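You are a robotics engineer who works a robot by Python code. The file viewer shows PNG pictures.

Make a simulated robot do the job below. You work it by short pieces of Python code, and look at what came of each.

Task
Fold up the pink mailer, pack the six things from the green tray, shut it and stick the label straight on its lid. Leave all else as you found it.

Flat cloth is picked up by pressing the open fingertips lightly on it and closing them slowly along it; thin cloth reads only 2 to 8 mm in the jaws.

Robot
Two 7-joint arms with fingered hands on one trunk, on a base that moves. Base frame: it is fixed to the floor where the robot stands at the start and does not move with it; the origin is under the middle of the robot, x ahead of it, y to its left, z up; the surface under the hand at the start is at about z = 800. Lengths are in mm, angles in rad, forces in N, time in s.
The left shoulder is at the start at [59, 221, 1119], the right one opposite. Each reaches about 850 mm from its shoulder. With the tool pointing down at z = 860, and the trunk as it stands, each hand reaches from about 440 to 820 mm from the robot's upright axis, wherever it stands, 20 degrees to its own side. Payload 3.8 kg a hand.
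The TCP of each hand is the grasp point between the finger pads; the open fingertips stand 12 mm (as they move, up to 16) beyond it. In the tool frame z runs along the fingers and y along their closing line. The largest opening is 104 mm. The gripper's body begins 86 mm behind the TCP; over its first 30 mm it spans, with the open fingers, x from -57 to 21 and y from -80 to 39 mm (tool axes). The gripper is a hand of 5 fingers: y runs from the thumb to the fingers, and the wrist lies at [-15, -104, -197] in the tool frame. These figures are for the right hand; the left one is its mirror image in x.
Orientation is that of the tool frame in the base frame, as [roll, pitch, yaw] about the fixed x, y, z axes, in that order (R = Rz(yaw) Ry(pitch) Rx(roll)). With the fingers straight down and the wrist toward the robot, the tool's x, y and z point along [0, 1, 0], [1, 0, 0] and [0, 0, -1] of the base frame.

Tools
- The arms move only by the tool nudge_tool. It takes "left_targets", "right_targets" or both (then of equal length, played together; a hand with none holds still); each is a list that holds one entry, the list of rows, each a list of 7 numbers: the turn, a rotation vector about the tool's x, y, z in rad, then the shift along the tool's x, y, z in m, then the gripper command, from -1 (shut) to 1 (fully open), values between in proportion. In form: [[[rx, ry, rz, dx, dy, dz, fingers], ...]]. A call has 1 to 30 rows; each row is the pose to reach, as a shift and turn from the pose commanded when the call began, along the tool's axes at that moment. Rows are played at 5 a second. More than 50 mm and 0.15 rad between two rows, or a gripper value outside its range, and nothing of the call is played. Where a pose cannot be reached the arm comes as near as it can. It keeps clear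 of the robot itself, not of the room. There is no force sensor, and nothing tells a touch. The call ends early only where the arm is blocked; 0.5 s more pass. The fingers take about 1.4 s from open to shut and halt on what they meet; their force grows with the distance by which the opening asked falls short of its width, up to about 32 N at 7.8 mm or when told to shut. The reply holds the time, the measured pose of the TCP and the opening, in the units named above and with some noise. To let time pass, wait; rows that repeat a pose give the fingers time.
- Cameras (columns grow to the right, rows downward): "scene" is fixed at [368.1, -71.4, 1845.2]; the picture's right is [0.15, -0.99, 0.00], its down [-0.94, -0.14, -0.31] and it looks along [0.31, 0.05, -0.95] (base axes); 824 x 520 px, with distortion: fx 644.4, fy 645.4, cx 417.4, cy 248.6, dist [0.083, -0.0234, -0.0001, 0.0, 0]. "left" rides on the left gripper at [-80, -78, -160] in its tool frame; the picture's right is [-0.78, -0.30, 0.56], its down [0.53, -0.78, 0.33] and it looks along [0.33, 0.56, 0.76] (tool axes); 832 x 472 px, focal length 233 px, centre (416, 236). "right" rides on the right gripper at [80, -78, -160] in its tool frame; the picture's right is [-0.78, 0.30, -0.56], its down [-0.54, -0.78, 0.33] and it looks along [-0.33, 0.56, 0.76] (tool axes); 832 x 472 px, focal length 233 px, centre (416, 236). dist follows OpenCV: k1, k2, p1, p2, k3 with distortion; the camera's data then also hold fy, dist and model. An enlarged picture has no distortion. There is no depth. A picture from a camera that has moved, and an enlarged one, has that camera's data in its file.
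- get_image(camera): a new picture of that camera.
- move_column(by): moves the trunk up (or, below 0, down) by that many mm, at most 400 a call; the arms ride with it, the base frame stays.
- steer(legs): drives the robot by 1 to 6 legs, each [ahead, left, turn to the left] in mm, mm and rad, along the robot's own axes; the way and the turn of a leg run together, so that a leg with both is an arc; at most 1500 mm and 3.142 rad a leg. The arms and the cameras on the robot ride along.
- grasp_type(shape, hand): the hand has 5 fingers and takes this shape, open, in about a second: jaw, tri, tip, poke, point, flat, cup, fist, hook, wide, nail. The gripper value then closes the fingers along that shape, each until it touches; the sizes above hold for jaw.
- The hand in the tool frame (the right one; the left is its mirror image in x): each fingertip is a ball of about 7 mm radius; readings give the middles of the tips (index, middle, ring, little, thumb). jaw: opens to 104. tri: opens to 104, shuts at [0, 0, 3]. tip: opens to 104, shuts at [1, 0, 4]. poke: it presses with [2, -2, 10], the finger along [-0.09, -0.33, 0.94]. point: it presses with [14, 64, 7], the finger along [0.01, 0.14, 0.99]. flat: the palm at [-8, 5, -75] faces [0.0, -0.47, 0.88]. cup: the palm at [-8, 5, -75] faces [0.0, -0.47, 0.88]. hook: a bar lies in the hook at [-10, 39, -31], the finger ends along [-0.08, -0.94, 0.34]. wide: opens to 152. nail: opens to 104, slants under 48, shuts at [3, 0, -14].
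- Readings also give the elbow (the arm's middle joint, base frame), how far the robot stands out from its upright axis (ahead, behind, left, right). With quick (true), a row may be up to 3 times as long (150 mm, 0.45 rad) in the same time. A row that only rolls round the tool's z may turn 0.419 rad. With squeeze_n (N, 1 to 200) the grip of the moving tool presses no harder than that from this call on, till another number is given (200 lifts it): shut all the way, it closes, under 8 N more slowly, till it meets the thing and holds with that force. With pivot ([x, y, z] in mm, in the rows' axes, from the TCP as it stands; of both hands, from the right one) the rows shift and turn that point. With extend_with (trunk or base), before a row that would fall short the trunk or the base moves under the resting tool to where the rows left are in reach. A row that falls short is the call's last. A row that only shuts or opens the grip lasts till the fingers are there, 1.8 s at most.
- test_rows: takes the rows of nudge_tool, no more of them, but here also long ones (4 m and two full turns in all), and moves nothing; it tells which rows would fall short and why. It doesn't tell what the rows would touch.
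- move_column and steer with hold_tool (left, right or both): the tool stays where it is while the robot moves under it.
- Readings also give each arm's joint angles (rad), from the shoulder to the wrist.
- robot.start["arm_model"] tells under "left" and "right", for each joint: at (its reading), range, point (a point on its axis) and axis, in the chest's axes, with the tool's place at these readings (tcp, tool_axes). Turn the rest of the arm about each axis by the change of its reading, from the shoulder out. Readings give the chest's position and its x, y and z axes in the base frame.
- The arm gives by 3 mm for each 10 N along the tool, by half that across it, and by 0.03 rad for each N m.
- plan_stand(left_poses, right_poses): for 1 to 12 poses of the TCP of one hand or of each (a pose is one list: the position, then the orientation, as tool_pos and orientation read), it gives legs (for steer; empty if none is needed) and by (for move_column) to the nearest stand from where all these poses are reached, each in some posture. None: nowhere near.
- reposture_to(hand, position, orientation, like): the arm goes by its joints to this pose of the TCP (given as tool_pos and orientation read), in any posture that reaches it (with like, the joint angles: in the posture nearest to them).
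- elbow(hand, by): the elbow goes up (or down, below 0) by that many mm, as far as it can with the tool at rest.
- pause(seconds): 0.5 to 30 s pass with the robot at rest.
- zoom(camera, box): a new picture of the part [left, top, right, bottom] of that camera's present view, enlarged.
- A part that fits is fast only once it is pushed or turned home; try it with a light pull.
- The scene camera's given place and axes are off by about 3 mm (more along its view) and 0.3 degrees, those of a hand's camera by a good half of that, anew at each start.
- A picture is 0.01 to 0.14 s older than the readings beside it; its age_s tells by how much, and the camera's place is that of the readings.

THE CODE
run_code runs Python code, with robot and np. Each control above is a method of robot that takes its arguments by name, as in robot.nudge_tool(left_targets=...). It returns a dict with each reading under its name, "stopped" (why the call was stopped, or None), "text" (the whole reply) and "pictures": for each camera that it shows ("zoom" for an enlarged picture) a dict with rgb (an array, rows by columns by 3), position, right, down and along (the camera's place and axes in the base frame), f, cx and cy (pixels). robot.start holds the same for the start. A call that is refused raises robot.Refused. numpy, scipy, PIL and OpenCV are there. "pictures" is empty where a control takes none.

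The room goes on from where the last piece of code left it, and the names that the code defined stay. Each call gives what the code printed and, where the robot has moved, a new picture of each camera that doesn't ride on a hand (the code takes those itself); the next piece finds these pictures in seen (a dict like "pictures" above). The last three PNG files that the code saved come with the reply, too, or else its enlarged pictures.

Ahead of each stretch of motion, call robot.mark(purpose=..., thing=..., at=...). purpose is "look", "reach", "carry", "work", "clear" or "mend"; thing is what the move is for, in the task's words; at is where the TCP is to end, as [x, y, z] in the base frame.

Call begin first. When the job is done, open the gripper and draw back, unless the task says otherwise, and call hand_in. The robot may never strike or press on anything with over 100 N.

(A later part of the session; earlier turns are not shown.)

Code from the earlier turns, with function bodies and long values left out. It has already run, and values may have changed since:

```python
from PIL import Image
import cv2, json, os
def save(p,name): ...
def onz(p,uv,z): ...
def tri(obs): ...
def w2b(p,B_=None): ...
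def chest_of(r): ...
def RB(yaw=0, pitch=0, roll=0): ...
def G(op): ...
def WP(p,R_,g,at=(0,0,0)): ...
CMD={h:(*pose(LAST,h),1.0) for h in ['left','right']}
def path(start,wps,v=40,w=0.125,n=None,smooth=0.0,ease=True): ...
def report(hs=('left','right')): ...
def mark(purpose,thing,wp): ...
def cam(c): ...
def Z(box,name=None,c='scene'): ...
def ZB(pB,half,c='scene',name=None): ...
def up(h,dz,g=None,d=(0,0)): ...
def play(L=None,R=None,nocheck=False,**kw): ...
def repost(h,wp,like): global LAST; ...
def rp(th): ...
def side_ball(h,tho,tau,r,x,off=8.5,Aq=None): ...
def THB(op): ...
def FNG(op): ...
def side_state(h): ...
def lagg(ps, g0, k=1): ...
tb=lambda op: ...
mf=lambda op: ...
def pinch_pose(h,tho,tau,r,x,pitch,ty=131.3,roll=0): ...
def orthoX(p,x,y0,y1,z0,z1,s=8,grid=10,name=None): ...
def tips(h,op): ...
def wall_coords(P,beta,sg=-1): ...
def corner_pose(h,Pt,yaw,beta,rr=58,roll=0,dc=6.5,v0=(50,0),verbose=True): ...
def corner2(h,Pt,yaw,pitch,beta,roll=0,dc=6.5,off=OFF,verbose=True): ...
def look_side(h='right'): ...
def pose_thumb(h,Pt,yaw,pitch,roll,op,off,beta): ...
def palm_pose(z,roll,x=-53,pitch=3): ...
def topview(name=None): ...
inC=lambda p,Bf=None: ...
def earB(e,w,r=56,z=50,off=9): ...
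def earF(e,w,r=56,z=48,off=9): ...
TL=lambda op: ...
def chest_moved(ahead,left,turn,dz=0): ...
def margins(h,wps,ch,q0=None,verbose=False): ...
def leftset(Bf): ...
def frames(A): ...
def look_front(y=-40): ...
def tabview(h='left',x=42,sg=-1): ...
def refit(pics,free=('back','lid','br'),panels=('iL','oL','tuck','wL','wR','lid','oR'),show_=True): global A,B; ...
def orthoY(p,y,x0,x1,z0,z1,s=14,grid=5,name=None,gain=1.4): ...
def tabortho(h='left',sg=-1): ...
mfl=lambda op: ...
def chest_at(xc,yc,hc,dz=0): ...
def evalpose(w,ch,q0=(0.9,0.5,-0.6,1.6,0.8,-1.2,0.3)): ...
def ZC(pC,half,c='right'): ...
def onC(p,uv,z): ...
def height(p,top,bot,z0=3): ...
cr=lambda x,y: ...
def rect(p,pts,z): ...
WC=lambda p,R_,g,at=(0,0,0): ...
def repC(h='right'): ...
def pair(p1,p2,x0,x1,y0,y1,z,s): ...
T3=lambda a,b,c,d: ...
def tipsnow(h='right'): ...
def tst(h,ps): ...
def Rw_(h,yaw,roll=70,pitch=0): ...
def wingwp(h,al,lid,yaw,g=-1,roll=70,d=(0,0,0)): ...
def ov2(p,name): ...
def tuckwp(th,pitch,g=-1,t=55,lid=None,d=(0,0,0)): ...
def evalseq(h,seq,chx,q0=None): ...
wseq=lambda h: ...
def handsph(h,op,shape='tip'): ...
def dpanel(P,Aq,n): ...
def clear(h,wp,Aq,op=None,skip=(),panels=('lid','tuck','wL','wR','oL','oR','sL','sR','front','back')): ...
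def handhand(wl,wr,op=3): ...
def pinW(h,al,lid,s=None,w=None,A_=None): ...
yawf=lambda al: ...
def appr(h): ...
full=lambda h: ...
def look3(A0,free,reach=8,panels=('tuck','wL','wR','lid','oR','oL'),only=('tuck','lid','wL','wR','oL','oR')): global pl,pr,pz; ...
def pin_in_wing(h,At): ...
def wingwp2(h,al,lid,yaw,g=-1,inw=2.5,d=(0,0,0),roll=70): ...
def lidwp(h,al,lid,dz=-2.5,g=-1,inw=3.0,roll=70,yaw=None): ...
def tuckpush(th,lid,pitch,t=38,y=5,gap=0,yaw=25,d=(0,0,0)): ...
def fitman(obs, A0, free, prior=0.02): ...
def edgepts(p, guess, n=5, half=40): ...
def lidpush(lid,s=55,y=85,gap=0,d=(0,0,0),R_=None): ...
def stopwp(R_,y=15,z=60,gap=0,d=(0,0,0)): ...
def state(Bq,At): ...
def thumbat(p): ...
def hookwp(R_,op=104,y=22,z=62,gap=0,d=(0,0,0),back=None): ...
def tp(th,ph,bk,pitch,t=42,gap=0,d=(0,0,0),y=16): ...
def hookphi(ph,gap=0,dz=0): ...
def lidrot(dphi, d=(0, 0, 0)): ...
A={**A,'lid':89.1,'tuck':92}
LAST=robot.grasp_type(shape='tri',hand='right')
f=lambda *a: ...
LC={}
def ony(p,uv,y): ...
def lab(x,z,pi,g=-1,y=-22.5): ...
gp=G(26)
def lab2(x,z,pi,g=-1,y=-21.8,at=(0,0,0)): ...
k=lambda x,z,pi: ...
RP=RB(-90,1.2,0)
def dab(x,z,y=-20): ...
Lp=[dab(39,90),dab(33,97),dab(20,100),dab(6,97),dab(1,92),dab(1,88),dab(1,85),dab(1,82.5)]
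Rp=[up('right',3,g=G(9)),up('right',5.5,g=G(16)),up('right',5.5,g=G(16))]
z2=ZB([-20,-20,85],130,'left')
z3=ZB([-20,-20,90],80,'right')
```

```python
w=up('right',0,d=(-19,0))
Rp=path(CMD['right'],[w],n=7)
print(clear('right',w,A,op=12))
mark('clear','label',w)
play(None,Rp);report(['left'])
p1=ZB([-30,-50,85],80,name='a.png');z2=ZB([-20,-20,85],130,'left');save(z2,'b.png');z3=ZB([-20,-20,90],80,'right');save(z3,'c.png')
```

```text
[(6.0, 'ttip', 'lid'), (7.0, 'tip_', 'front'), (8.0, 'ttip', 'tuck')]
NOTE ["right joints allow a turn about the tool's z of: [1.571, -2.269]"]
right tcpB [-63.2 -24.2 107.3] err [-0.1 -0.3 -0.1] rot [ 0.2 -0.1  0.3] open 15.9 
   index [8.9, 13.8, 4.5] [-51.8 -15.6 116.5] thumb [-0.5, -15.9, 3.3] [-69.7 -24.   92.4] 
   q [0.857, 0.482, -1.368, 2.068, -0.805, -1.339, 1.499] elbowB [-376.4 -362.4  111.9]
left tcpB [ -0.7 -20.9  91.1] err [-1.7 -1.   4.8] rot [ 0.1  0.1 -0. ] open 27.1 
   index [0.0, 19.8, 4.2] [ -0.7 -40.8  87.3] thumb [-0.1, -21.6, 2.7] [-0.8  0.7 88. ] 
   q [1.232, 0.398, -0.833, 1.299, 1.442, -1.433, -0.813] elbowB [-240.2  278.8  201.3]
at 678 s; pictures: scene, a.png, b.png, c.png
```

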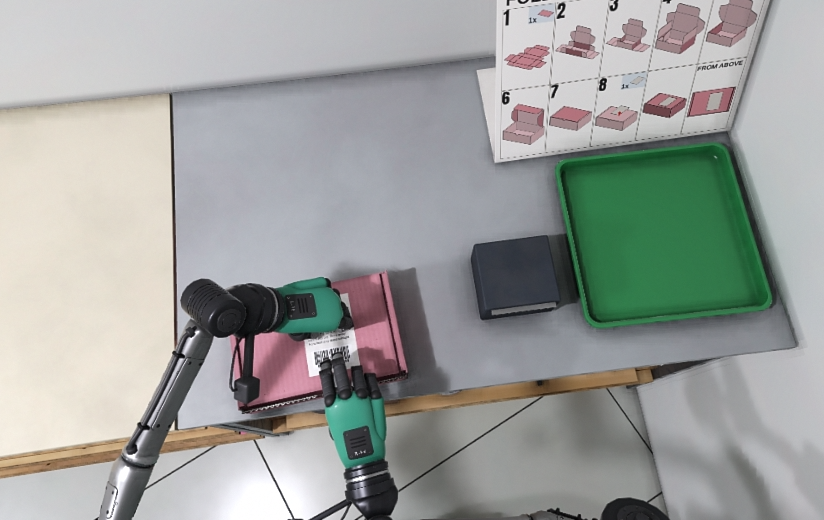

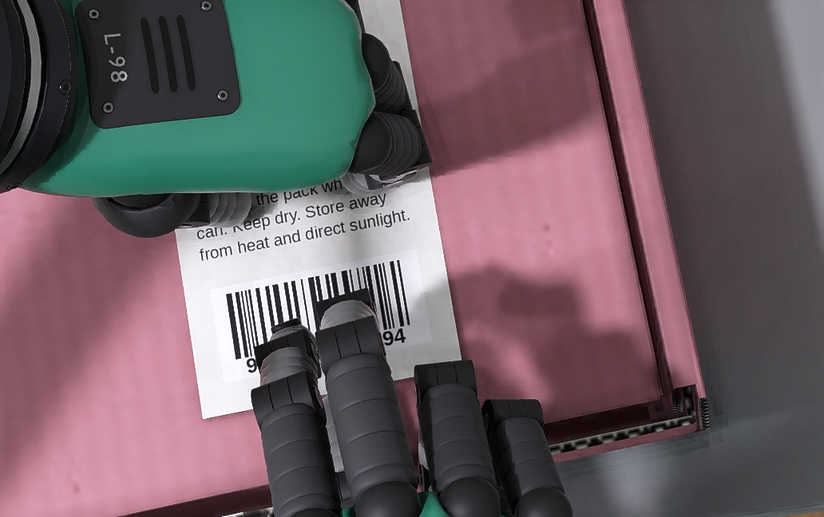

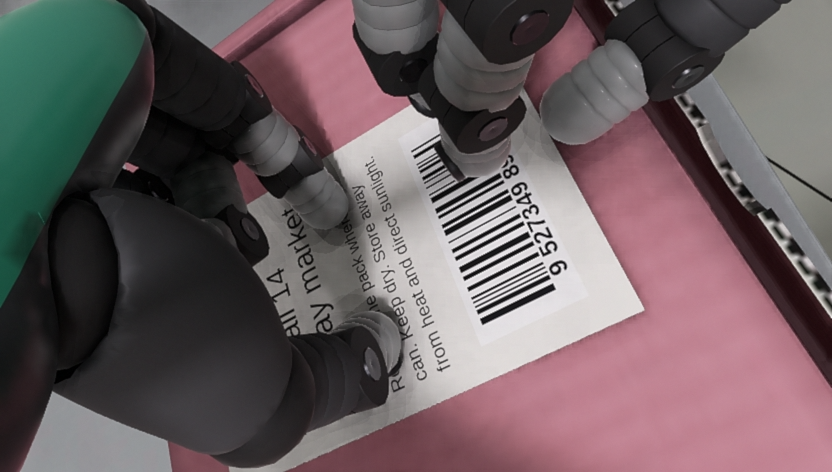

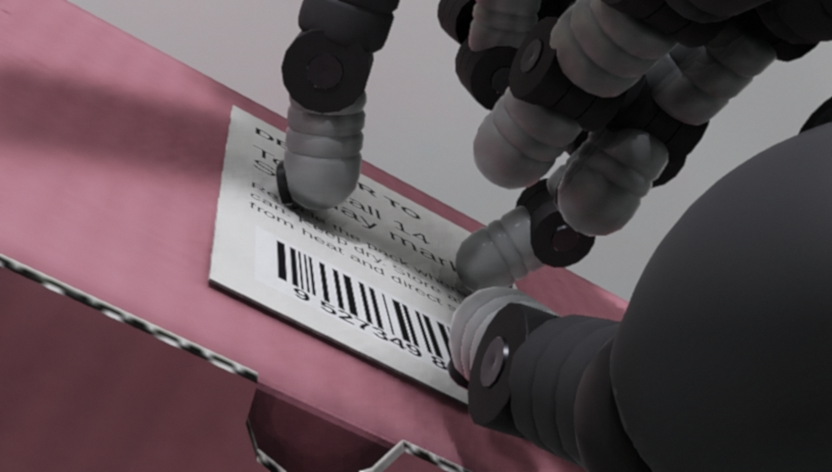

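```python
za=Z([367,260,407,285],'a.png');zb=Z([227,400,267,425],'b.png');zc=Z([390,361,430,386],'c.png')
```

```text
at 678 s; pictures: a.png, b.png, c.png
```

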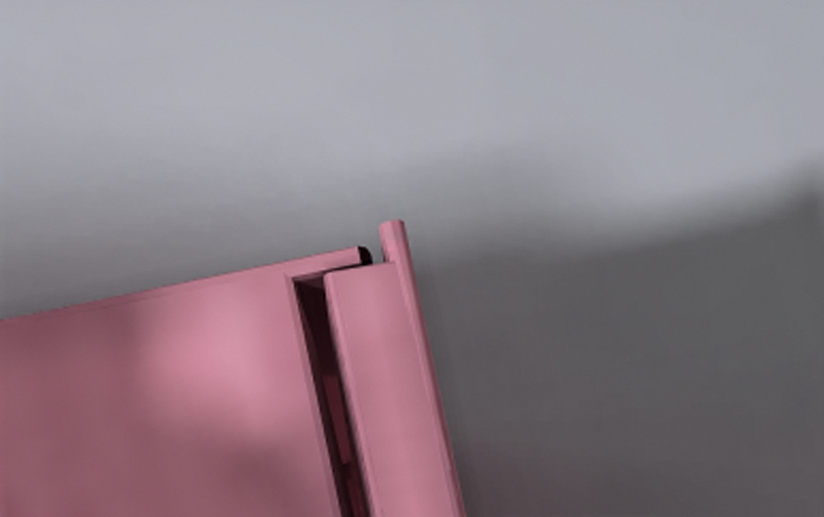

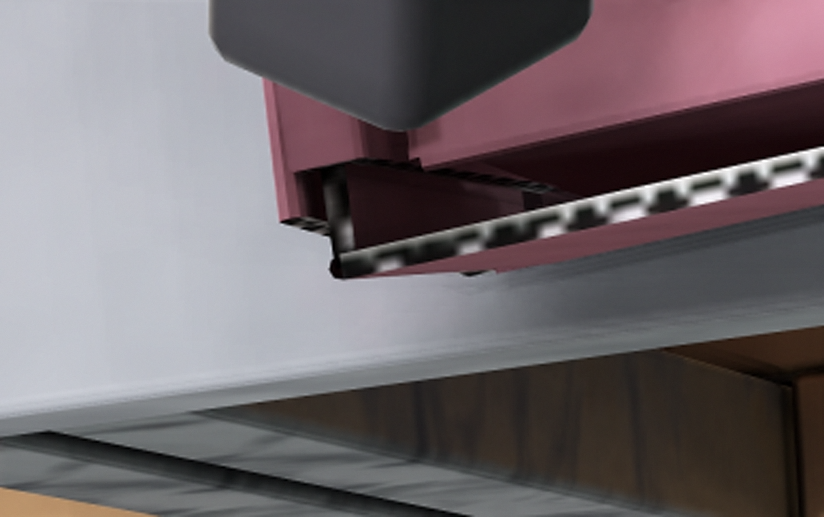

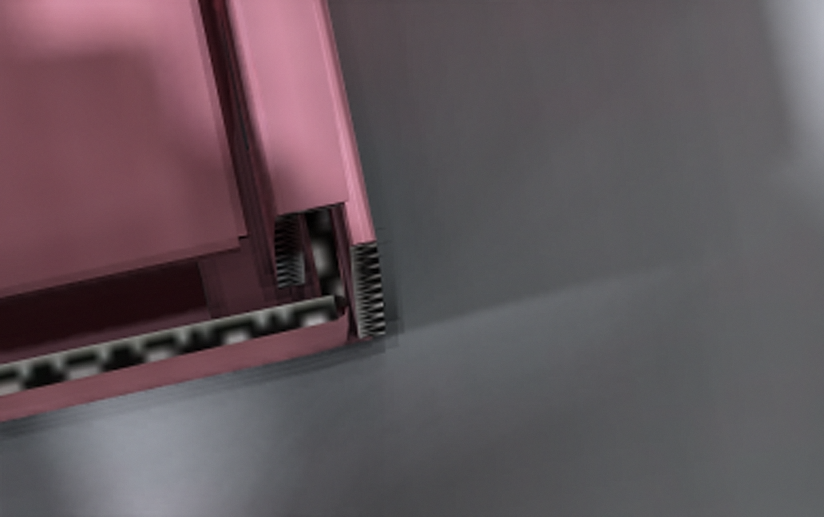

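```python
obs=[(za,f(396,261),'sR',76.5,-201.8,-1.25),(za,f(325,273),'sR',76.5,-208.2,-1.25),(zb,f(295,171),'sL',-76.5,201.8,-1.25),(zb,f(361,157),'sL',-76.5,208.2,-1.25),(zc,f(345,202),'sR',-76.5,-201.8,-1.25),(zc,f(276,216),'sR',-76.5,-208.2,-1.25)]
Bq,At=fitman(obs,A,[],prior=0.002);B=Bq
print('label FL',w2b(onz(p1,f(202,419),881)),'FL corner in C',inC([-80.5,124.5,0]))
rend=WP([-150,-135,165],RB(8,58),1.0)
Rp=path(CMD['right'],[up('right',10,g=G(20),d=(-30,-8)),rend],v=18,smooth=0.7)
lx,ly,_=w2b(CMD['left'][0])
Lp=[CMD['left']]*2+[up('left',7.5),dab(lx-7,97),dab(-18,100),dab(-33,97),dab(-39,92),dab(-39,88),dab(-39,85),dab(-39,82.5)]
print(len(Rp),len(Lp),[handhand(a,b,op=26)[0] for a,b in zip(Lp,Rp+[Rp[-1]]*5)],[clear('right',w,A)[0] for w in Rp[:6]],evalseq('right',[rend],chest_of(LAST))[0])
mark('work','label',Lp[-1])
play(Lp,Rp)
p1=ZB([-30,-30,85],110,name='a.png');z2=ZB([-30,-20,85],170,'left');save(z2,'b.png');z3=ZB([-20,-20,90],110,'right');save(z3,'c.png')
```

```text
shift [-4.9 -1. ] angle 20.5 {} res [-0.6  0.2  0.4  0.2 -0.1 -0.  -0.  -0.1 -0.1 -0.1  0.4 -0.1]
label FL [-56.3  18.2  81. ] FL corner in C [-207.5   72.5    0. ]
11 10 [36, 46, 59, 63, 54, 50, 58, 73, 88, 102] [(6.0, 'ttip', 'lid'), (10.0, 'ttip', 'front'), (16.0, 'ttip', 'front'), (25.0, 'ttip', 'front'), (35.0, 'ttip', 'front'), (46.0, 'ttip', 'front')] 0.05/j4/34
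right hand would fall short: row 9, 10, 11 (row 9: joint 4 at its end (1 is at the shoulder); short by 15.0 mm and 0.017 rad; the last pose is in reach with the trunk moved by 50.0 mm; with extend_with the robot looks for a place from which the rows are in reach)
Traceback (most recent call last):
  File "code294", line 10, in <module>
    play(Lp,Rp)
    ~~~~^^^^^^^
  File "code69", line 14, in play
    N=max(len(L or []),len(R or []));check(L and L+[L[-1]]*(N-len(L)),R and R+[R[-1]]*(N-len(R)))
                                     ~~~~~^^^^^^^^^^^^^^^^^^^^^^^^^^^^^^^^^^^^^^^^^^^^^^^^^^^^^^^
  File "code69", line 10, in check
    if not t.startswith('every row'): print(t);raise RuntimeError('not in reach')
                                               ^^^^^^^^^^^^^^^^^^^^^^^^^^^^^^^^^^
RuntimeError: not in reach
at 678 s; pictures: scene
```

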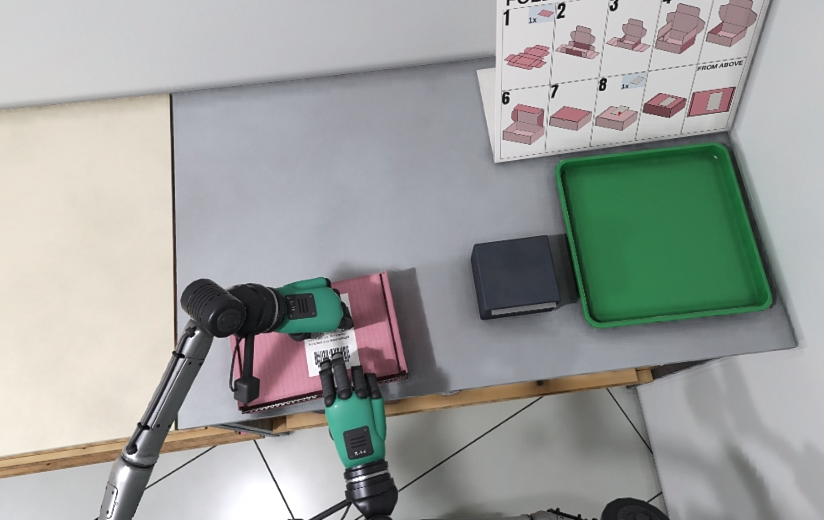

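```python
rend=WP([-75,-165,205],RB(10,52),1.0)
Rp=path(CMD['right'],[up('right',14,g=G(20),d=(-22,-10)),rend],v=20,smooth=0.7)
print(len(Rp),len(Lp),[handhand(a,b,op=26)[0] for a,b in zip(Lp,Rp+[Rp[-1]]*5)],[clear('right',w,A)[0] for w in Rp[:7]],evalseq('right',[rend],chest_of(LAST))[0])
mark('work','label',Lp[-1])
play(Lp,Rp)
p1=ZB([-30,-30,85],110,name='a.png');z2=ZB([-30,-20,85],170,'left');save(z2,'b.png');z3=ZB([-20,-20,90],130,'right');save(z3,'c.png')
```

```text
11 10 [35, 42, 47, 41, 30, 34, 49, 68, 87, 104] [(7.0, 'ttip', 'lid'), (15.0, 'ttip', 'front'), (22.0, 'ttip', 'front'), (28.0, 'ttip', 'front'), (35.0, 'ttip', 'front'), (42.0, 'ttip', 'front'), (49.0, 'ttip', 'front')] 0.05/j4/9
NOTE ["left joints allow a turn about the tool's z of: [2.094, -2.793]", "right joints allow a turn about the tool's z of: [1.92, -0.698]"]
left tcpB [-38.6 -19.4  90.2] err [0.4 0.5 3.9] rot [-0.2  0.1  0. ] open 25.5 
   index [0.0, 19.8, 4.2] [-38.6 -39.3  86.5] thumb [-0.3, -20.5, 3.3] [-39.    1.   86.4] 
   q [1.143, 0.485, -0.817, 1.539, 1.436, -1.428, -0.705] elbowB [-256.2  299.4  183.2]
right tcpB [ -74.6 -164.3  203.8] err [ 0.4  0.7 -1.2] rot [-0.1 -0.  -0. ] open 93.5 
   index [9.1, 56.0, 2.6] [ -40.2 -148.9  246.3] thumb [0.1, -57.5, 2.3] [-107.6 -170.1  157.1] 
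   q [0.972, 1.166, -1.098, 2.498, -0.302, -1.002, 1.471] elbowB [-438.9 -510.4  233.2]
at 681 s; pictures: scene, a.png, b.png, c.png
```

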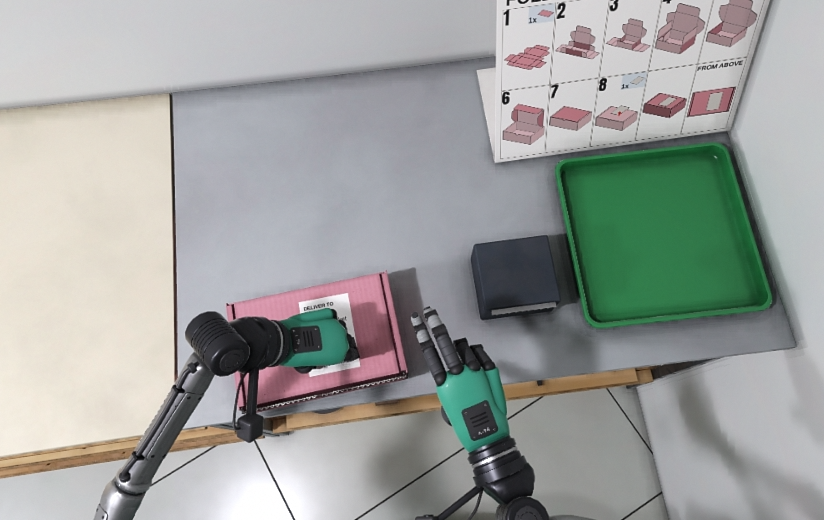

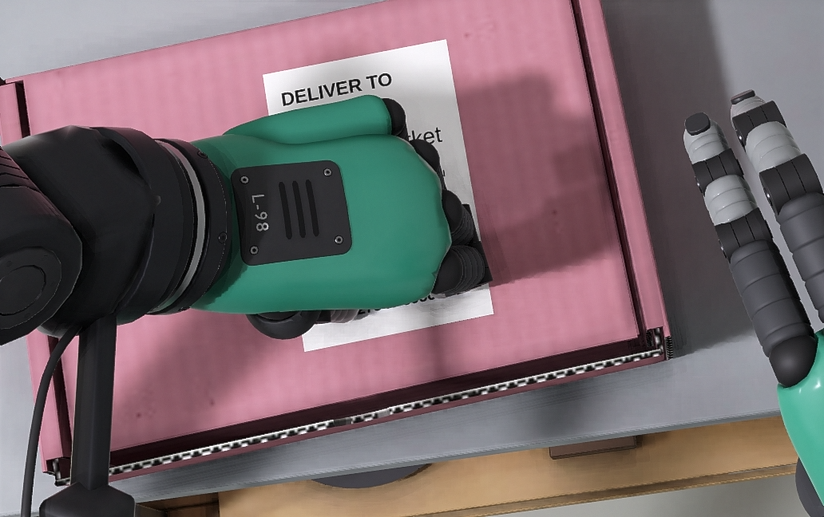

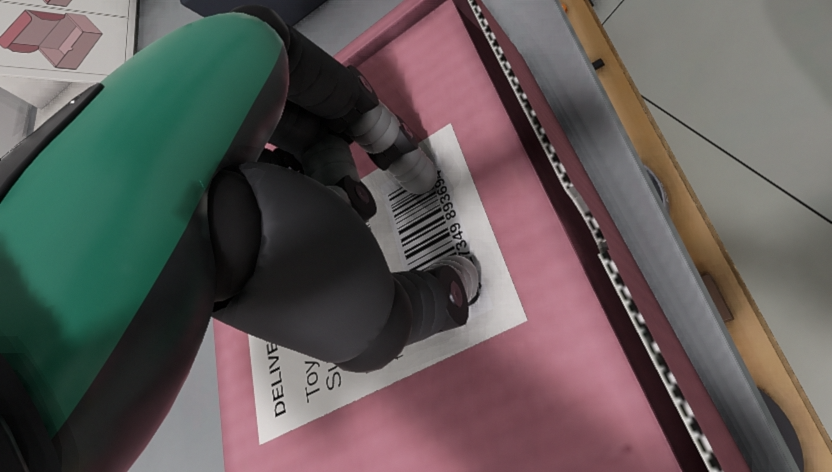

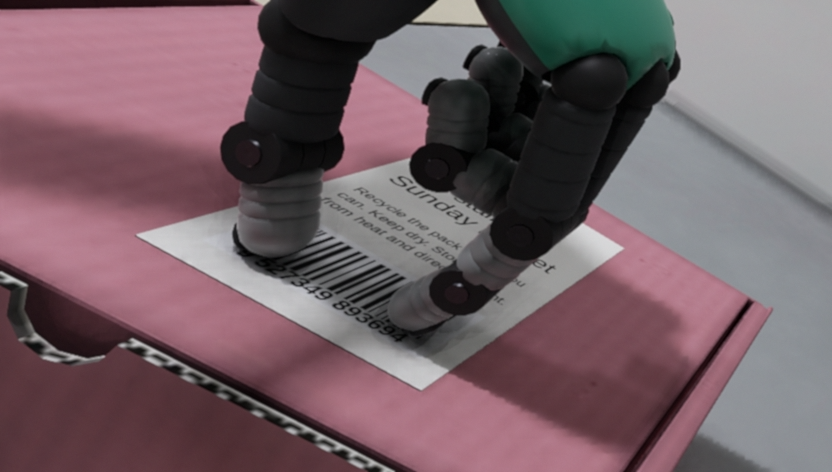

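```python
for n,uv in [('BL',(263,74)),('BR',(446,40)),('FL',(304,351)),('FR',(494,314))]: print(n,w2b(onz(p1,f(*uv),880.5)))
Lp=[dab(-39,90),dab(-31,98),dab(-12,102),dab(13,102),dab(32,98),dab(39,92),dab(39,88),dab(39,85),dab(39,82.5),dab(39,82.5)]
mark('work','label',Lp[-1])
play(Lp,None)
lend=WP([-20,190,230],RB(-65,20,0),1.0)
Lp=[dab(39,91)]+path(dab(39,91),[dab(36,125,-8),lend],v=30,smooth=0.8)
print(len(Lp),evalseq('left',[lend],chest_of(LAST))[0],[clear('left',w,A)[0] for w in Lp[:6]])
mark('clear','label',lend)
play(Lp,None)
p1=ZB([0,0,85],120,name='a.png');z2=ZB([0,0,80],200,'left');save(z2,'b.png');z3=ZB([-20,-20,70],220,'right');save(z3,'c.png')
```

```text
BL [58.9 16.6 80.5]
BR [ 57.2 -59.6  80.5]
FL [-56.   18.   80.5]
FR [-57.6 -58.4  80.5]
NOTE ["left joints allow a turn about the tool's z of: [0.524, -3.142]"]
left tcpB [ 39.1 -20.1  91.8] err [ 0.1 -0.1  5.5] rot [-0.1 -0.1  0. ] open 26.5 
   index [0.0, 19.8, 4.2] [ 39.1 -40.   88. ] thumb [0.3, -20.7, 3.5] [39.4  0.5 87.8] 
   q [1.311, 0.3, -0.819, 1.066, 1.436, -1.456, -0.948] elbowB [-227.   241.9  216. ]
12 0.73/j6/0 [(3.0, 'itip', 'lid'), (10.0, 'ttip', 'lid'), (30.0, 'ttip', 'lid'), (46.0, 'ttip', 'lid'), (58.0, 'ttip', 'lid'), (69.0, 'ttip', 'lid')]
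NOTE ["left joints allow a turn about the tool's z of: [2.269, -3.491]"]
left tcpB [-18.9 189.4 228.8] err [ 1.1 -0.6 -1.2] rot [-0.1  0.2 -0.1] open 97.4 
   index [0.2, 57.9, 2.4] [  4.7 139.4 246.3] thumb [0.7, -58.8, 0.4] [-41.6 239.7 208.3] 
   q [0.902, 1.004, -0.276, 1.714, 1.801, -1.328, -0.635] elbowB [-350.5  427.8  218.5]
at 688 s; pictures: scene, a.png, b.png, c.png
```

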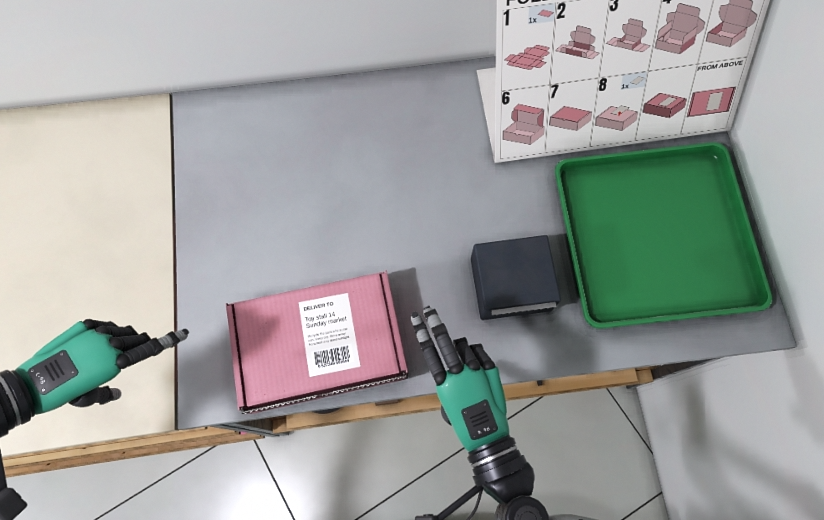

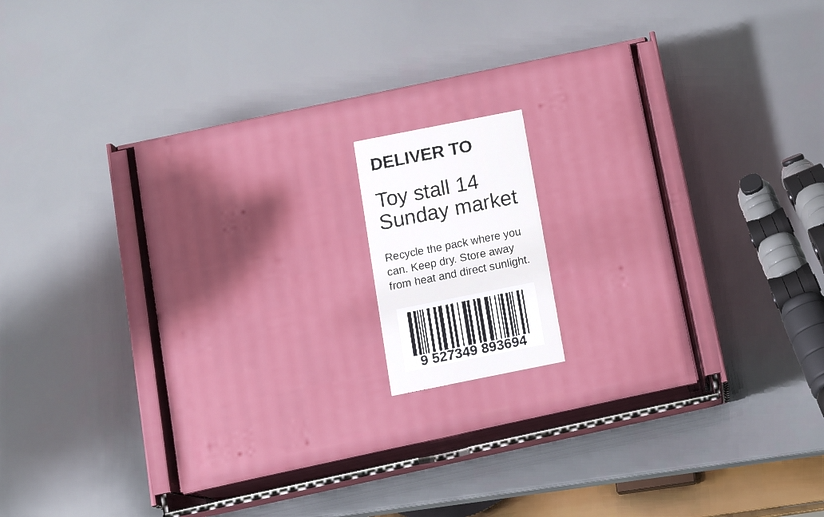

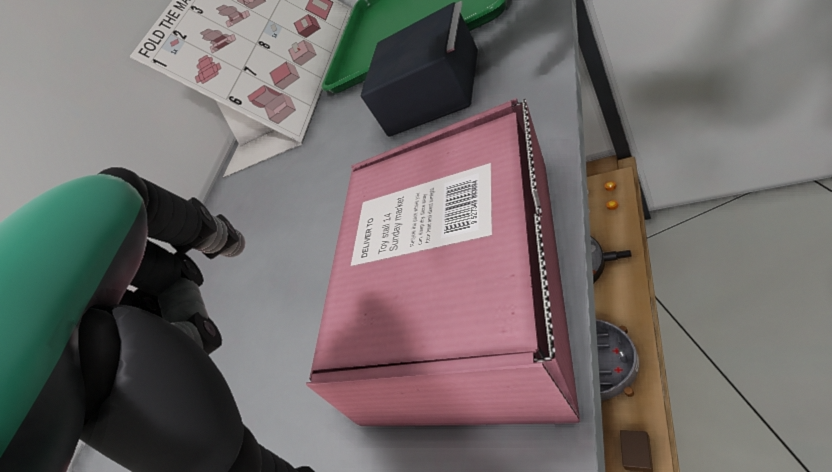

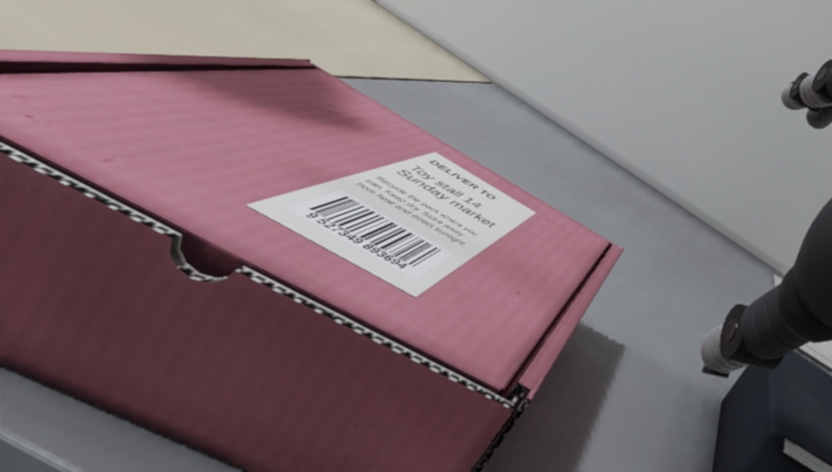

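```python
LAST=robot.pause(seconds=3)
p2=ZB([0,0,85],120);print('change in 3 s',np.abs(cv2.GaussianBlur(p2['rgb'],(0,0),2).astype(float)-cv2.GaussianBlur(p1['rgb'],(0,0),2)).max())
for n,obs in {'lid FL':[(p1,f(180,491)),(z2,f(534,353))],'lid FR':[(p1,f(695,380)),(z3,f(503,389))],'label BL':[(p1,f(353,141)),(z3,f(427,148))],'label BR':[(p1,f(522,110)),(z3,f(536,211))],'label FL':[(p1,f(391,396)),(z3,f(247,204))],'label FR':[(p1,f(566,361)),(z3,f(417,297))]}.items():
    X,r=tri(obs);LC[n]=w2b(X);print(n,LC[n],r)
e=LC['label BL']+LC['label BR']-LC['label FL']-LC['label FR'];print('label skew deg',np.degrees(np.arctan2(e[1],e[0])))
s0=robot.start['pictures']['scene']['rgb'];s1=cam('scene')['rgb']
Image.fromarray(np.vstack([s0,s1])).save('a.png');save(p2,'b.png')
print(LAST['left_opening'],LAST['right_opening'])
```

```text
change in 3 s 3.0
lid FL [-76.7 113.7  76.4] [0.2 0.2]
lid FR [ -76.7 -112.7   75.9] [0.8 0.8]
label BL [57.9 19.1 81.5] [2.6 2.6]
label BR [ 56.5 -59.6  82.7] [0.3 0.3]
label FL [-55.8  18.3  78. ] [0.2 0.2]
label FR [-57.1 -58.7  78.1] [0.2 0.2]
label skew deg -0.03287048851501135
97.3 98.0
at 693 s; pictures: scene, a.png, b.png
```

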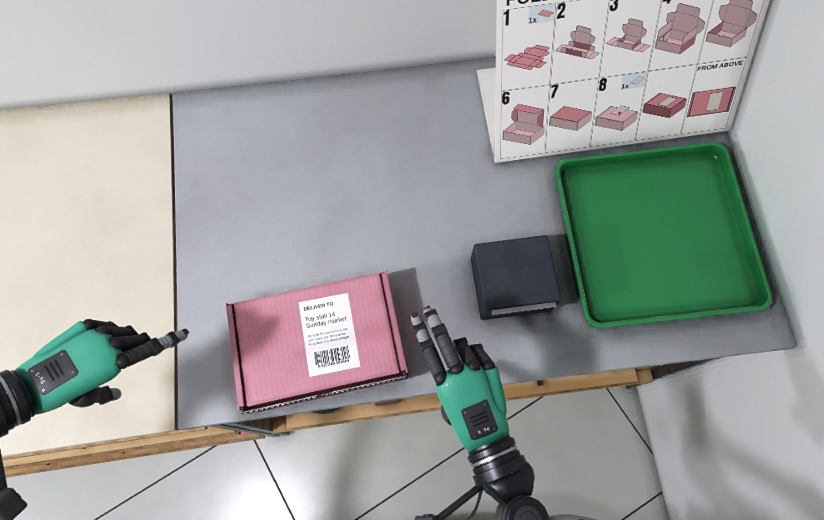

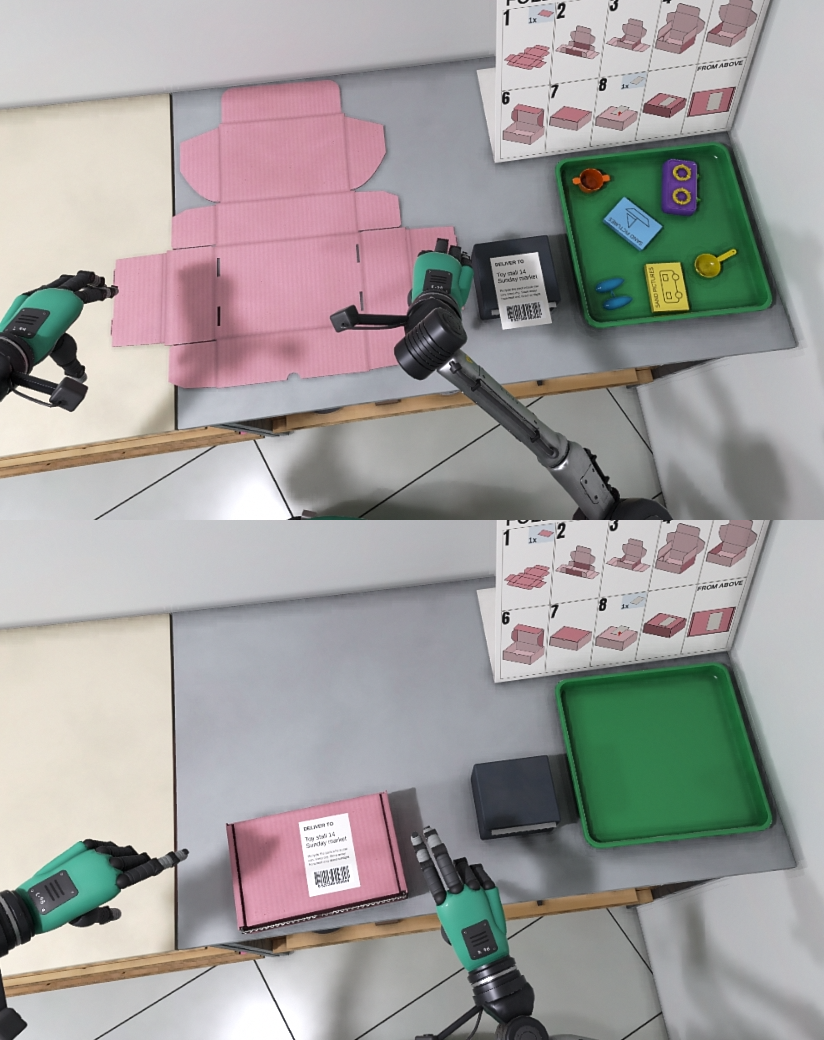

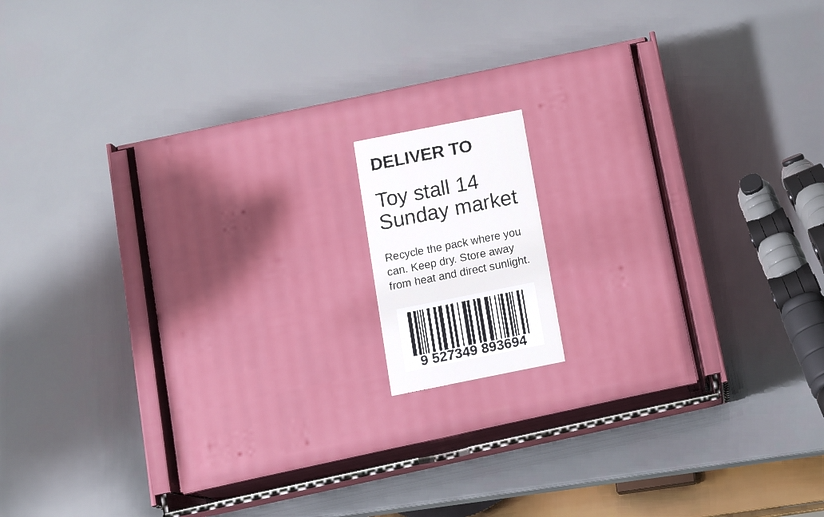

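Request:
hand_in()

```text
Handed in.
```

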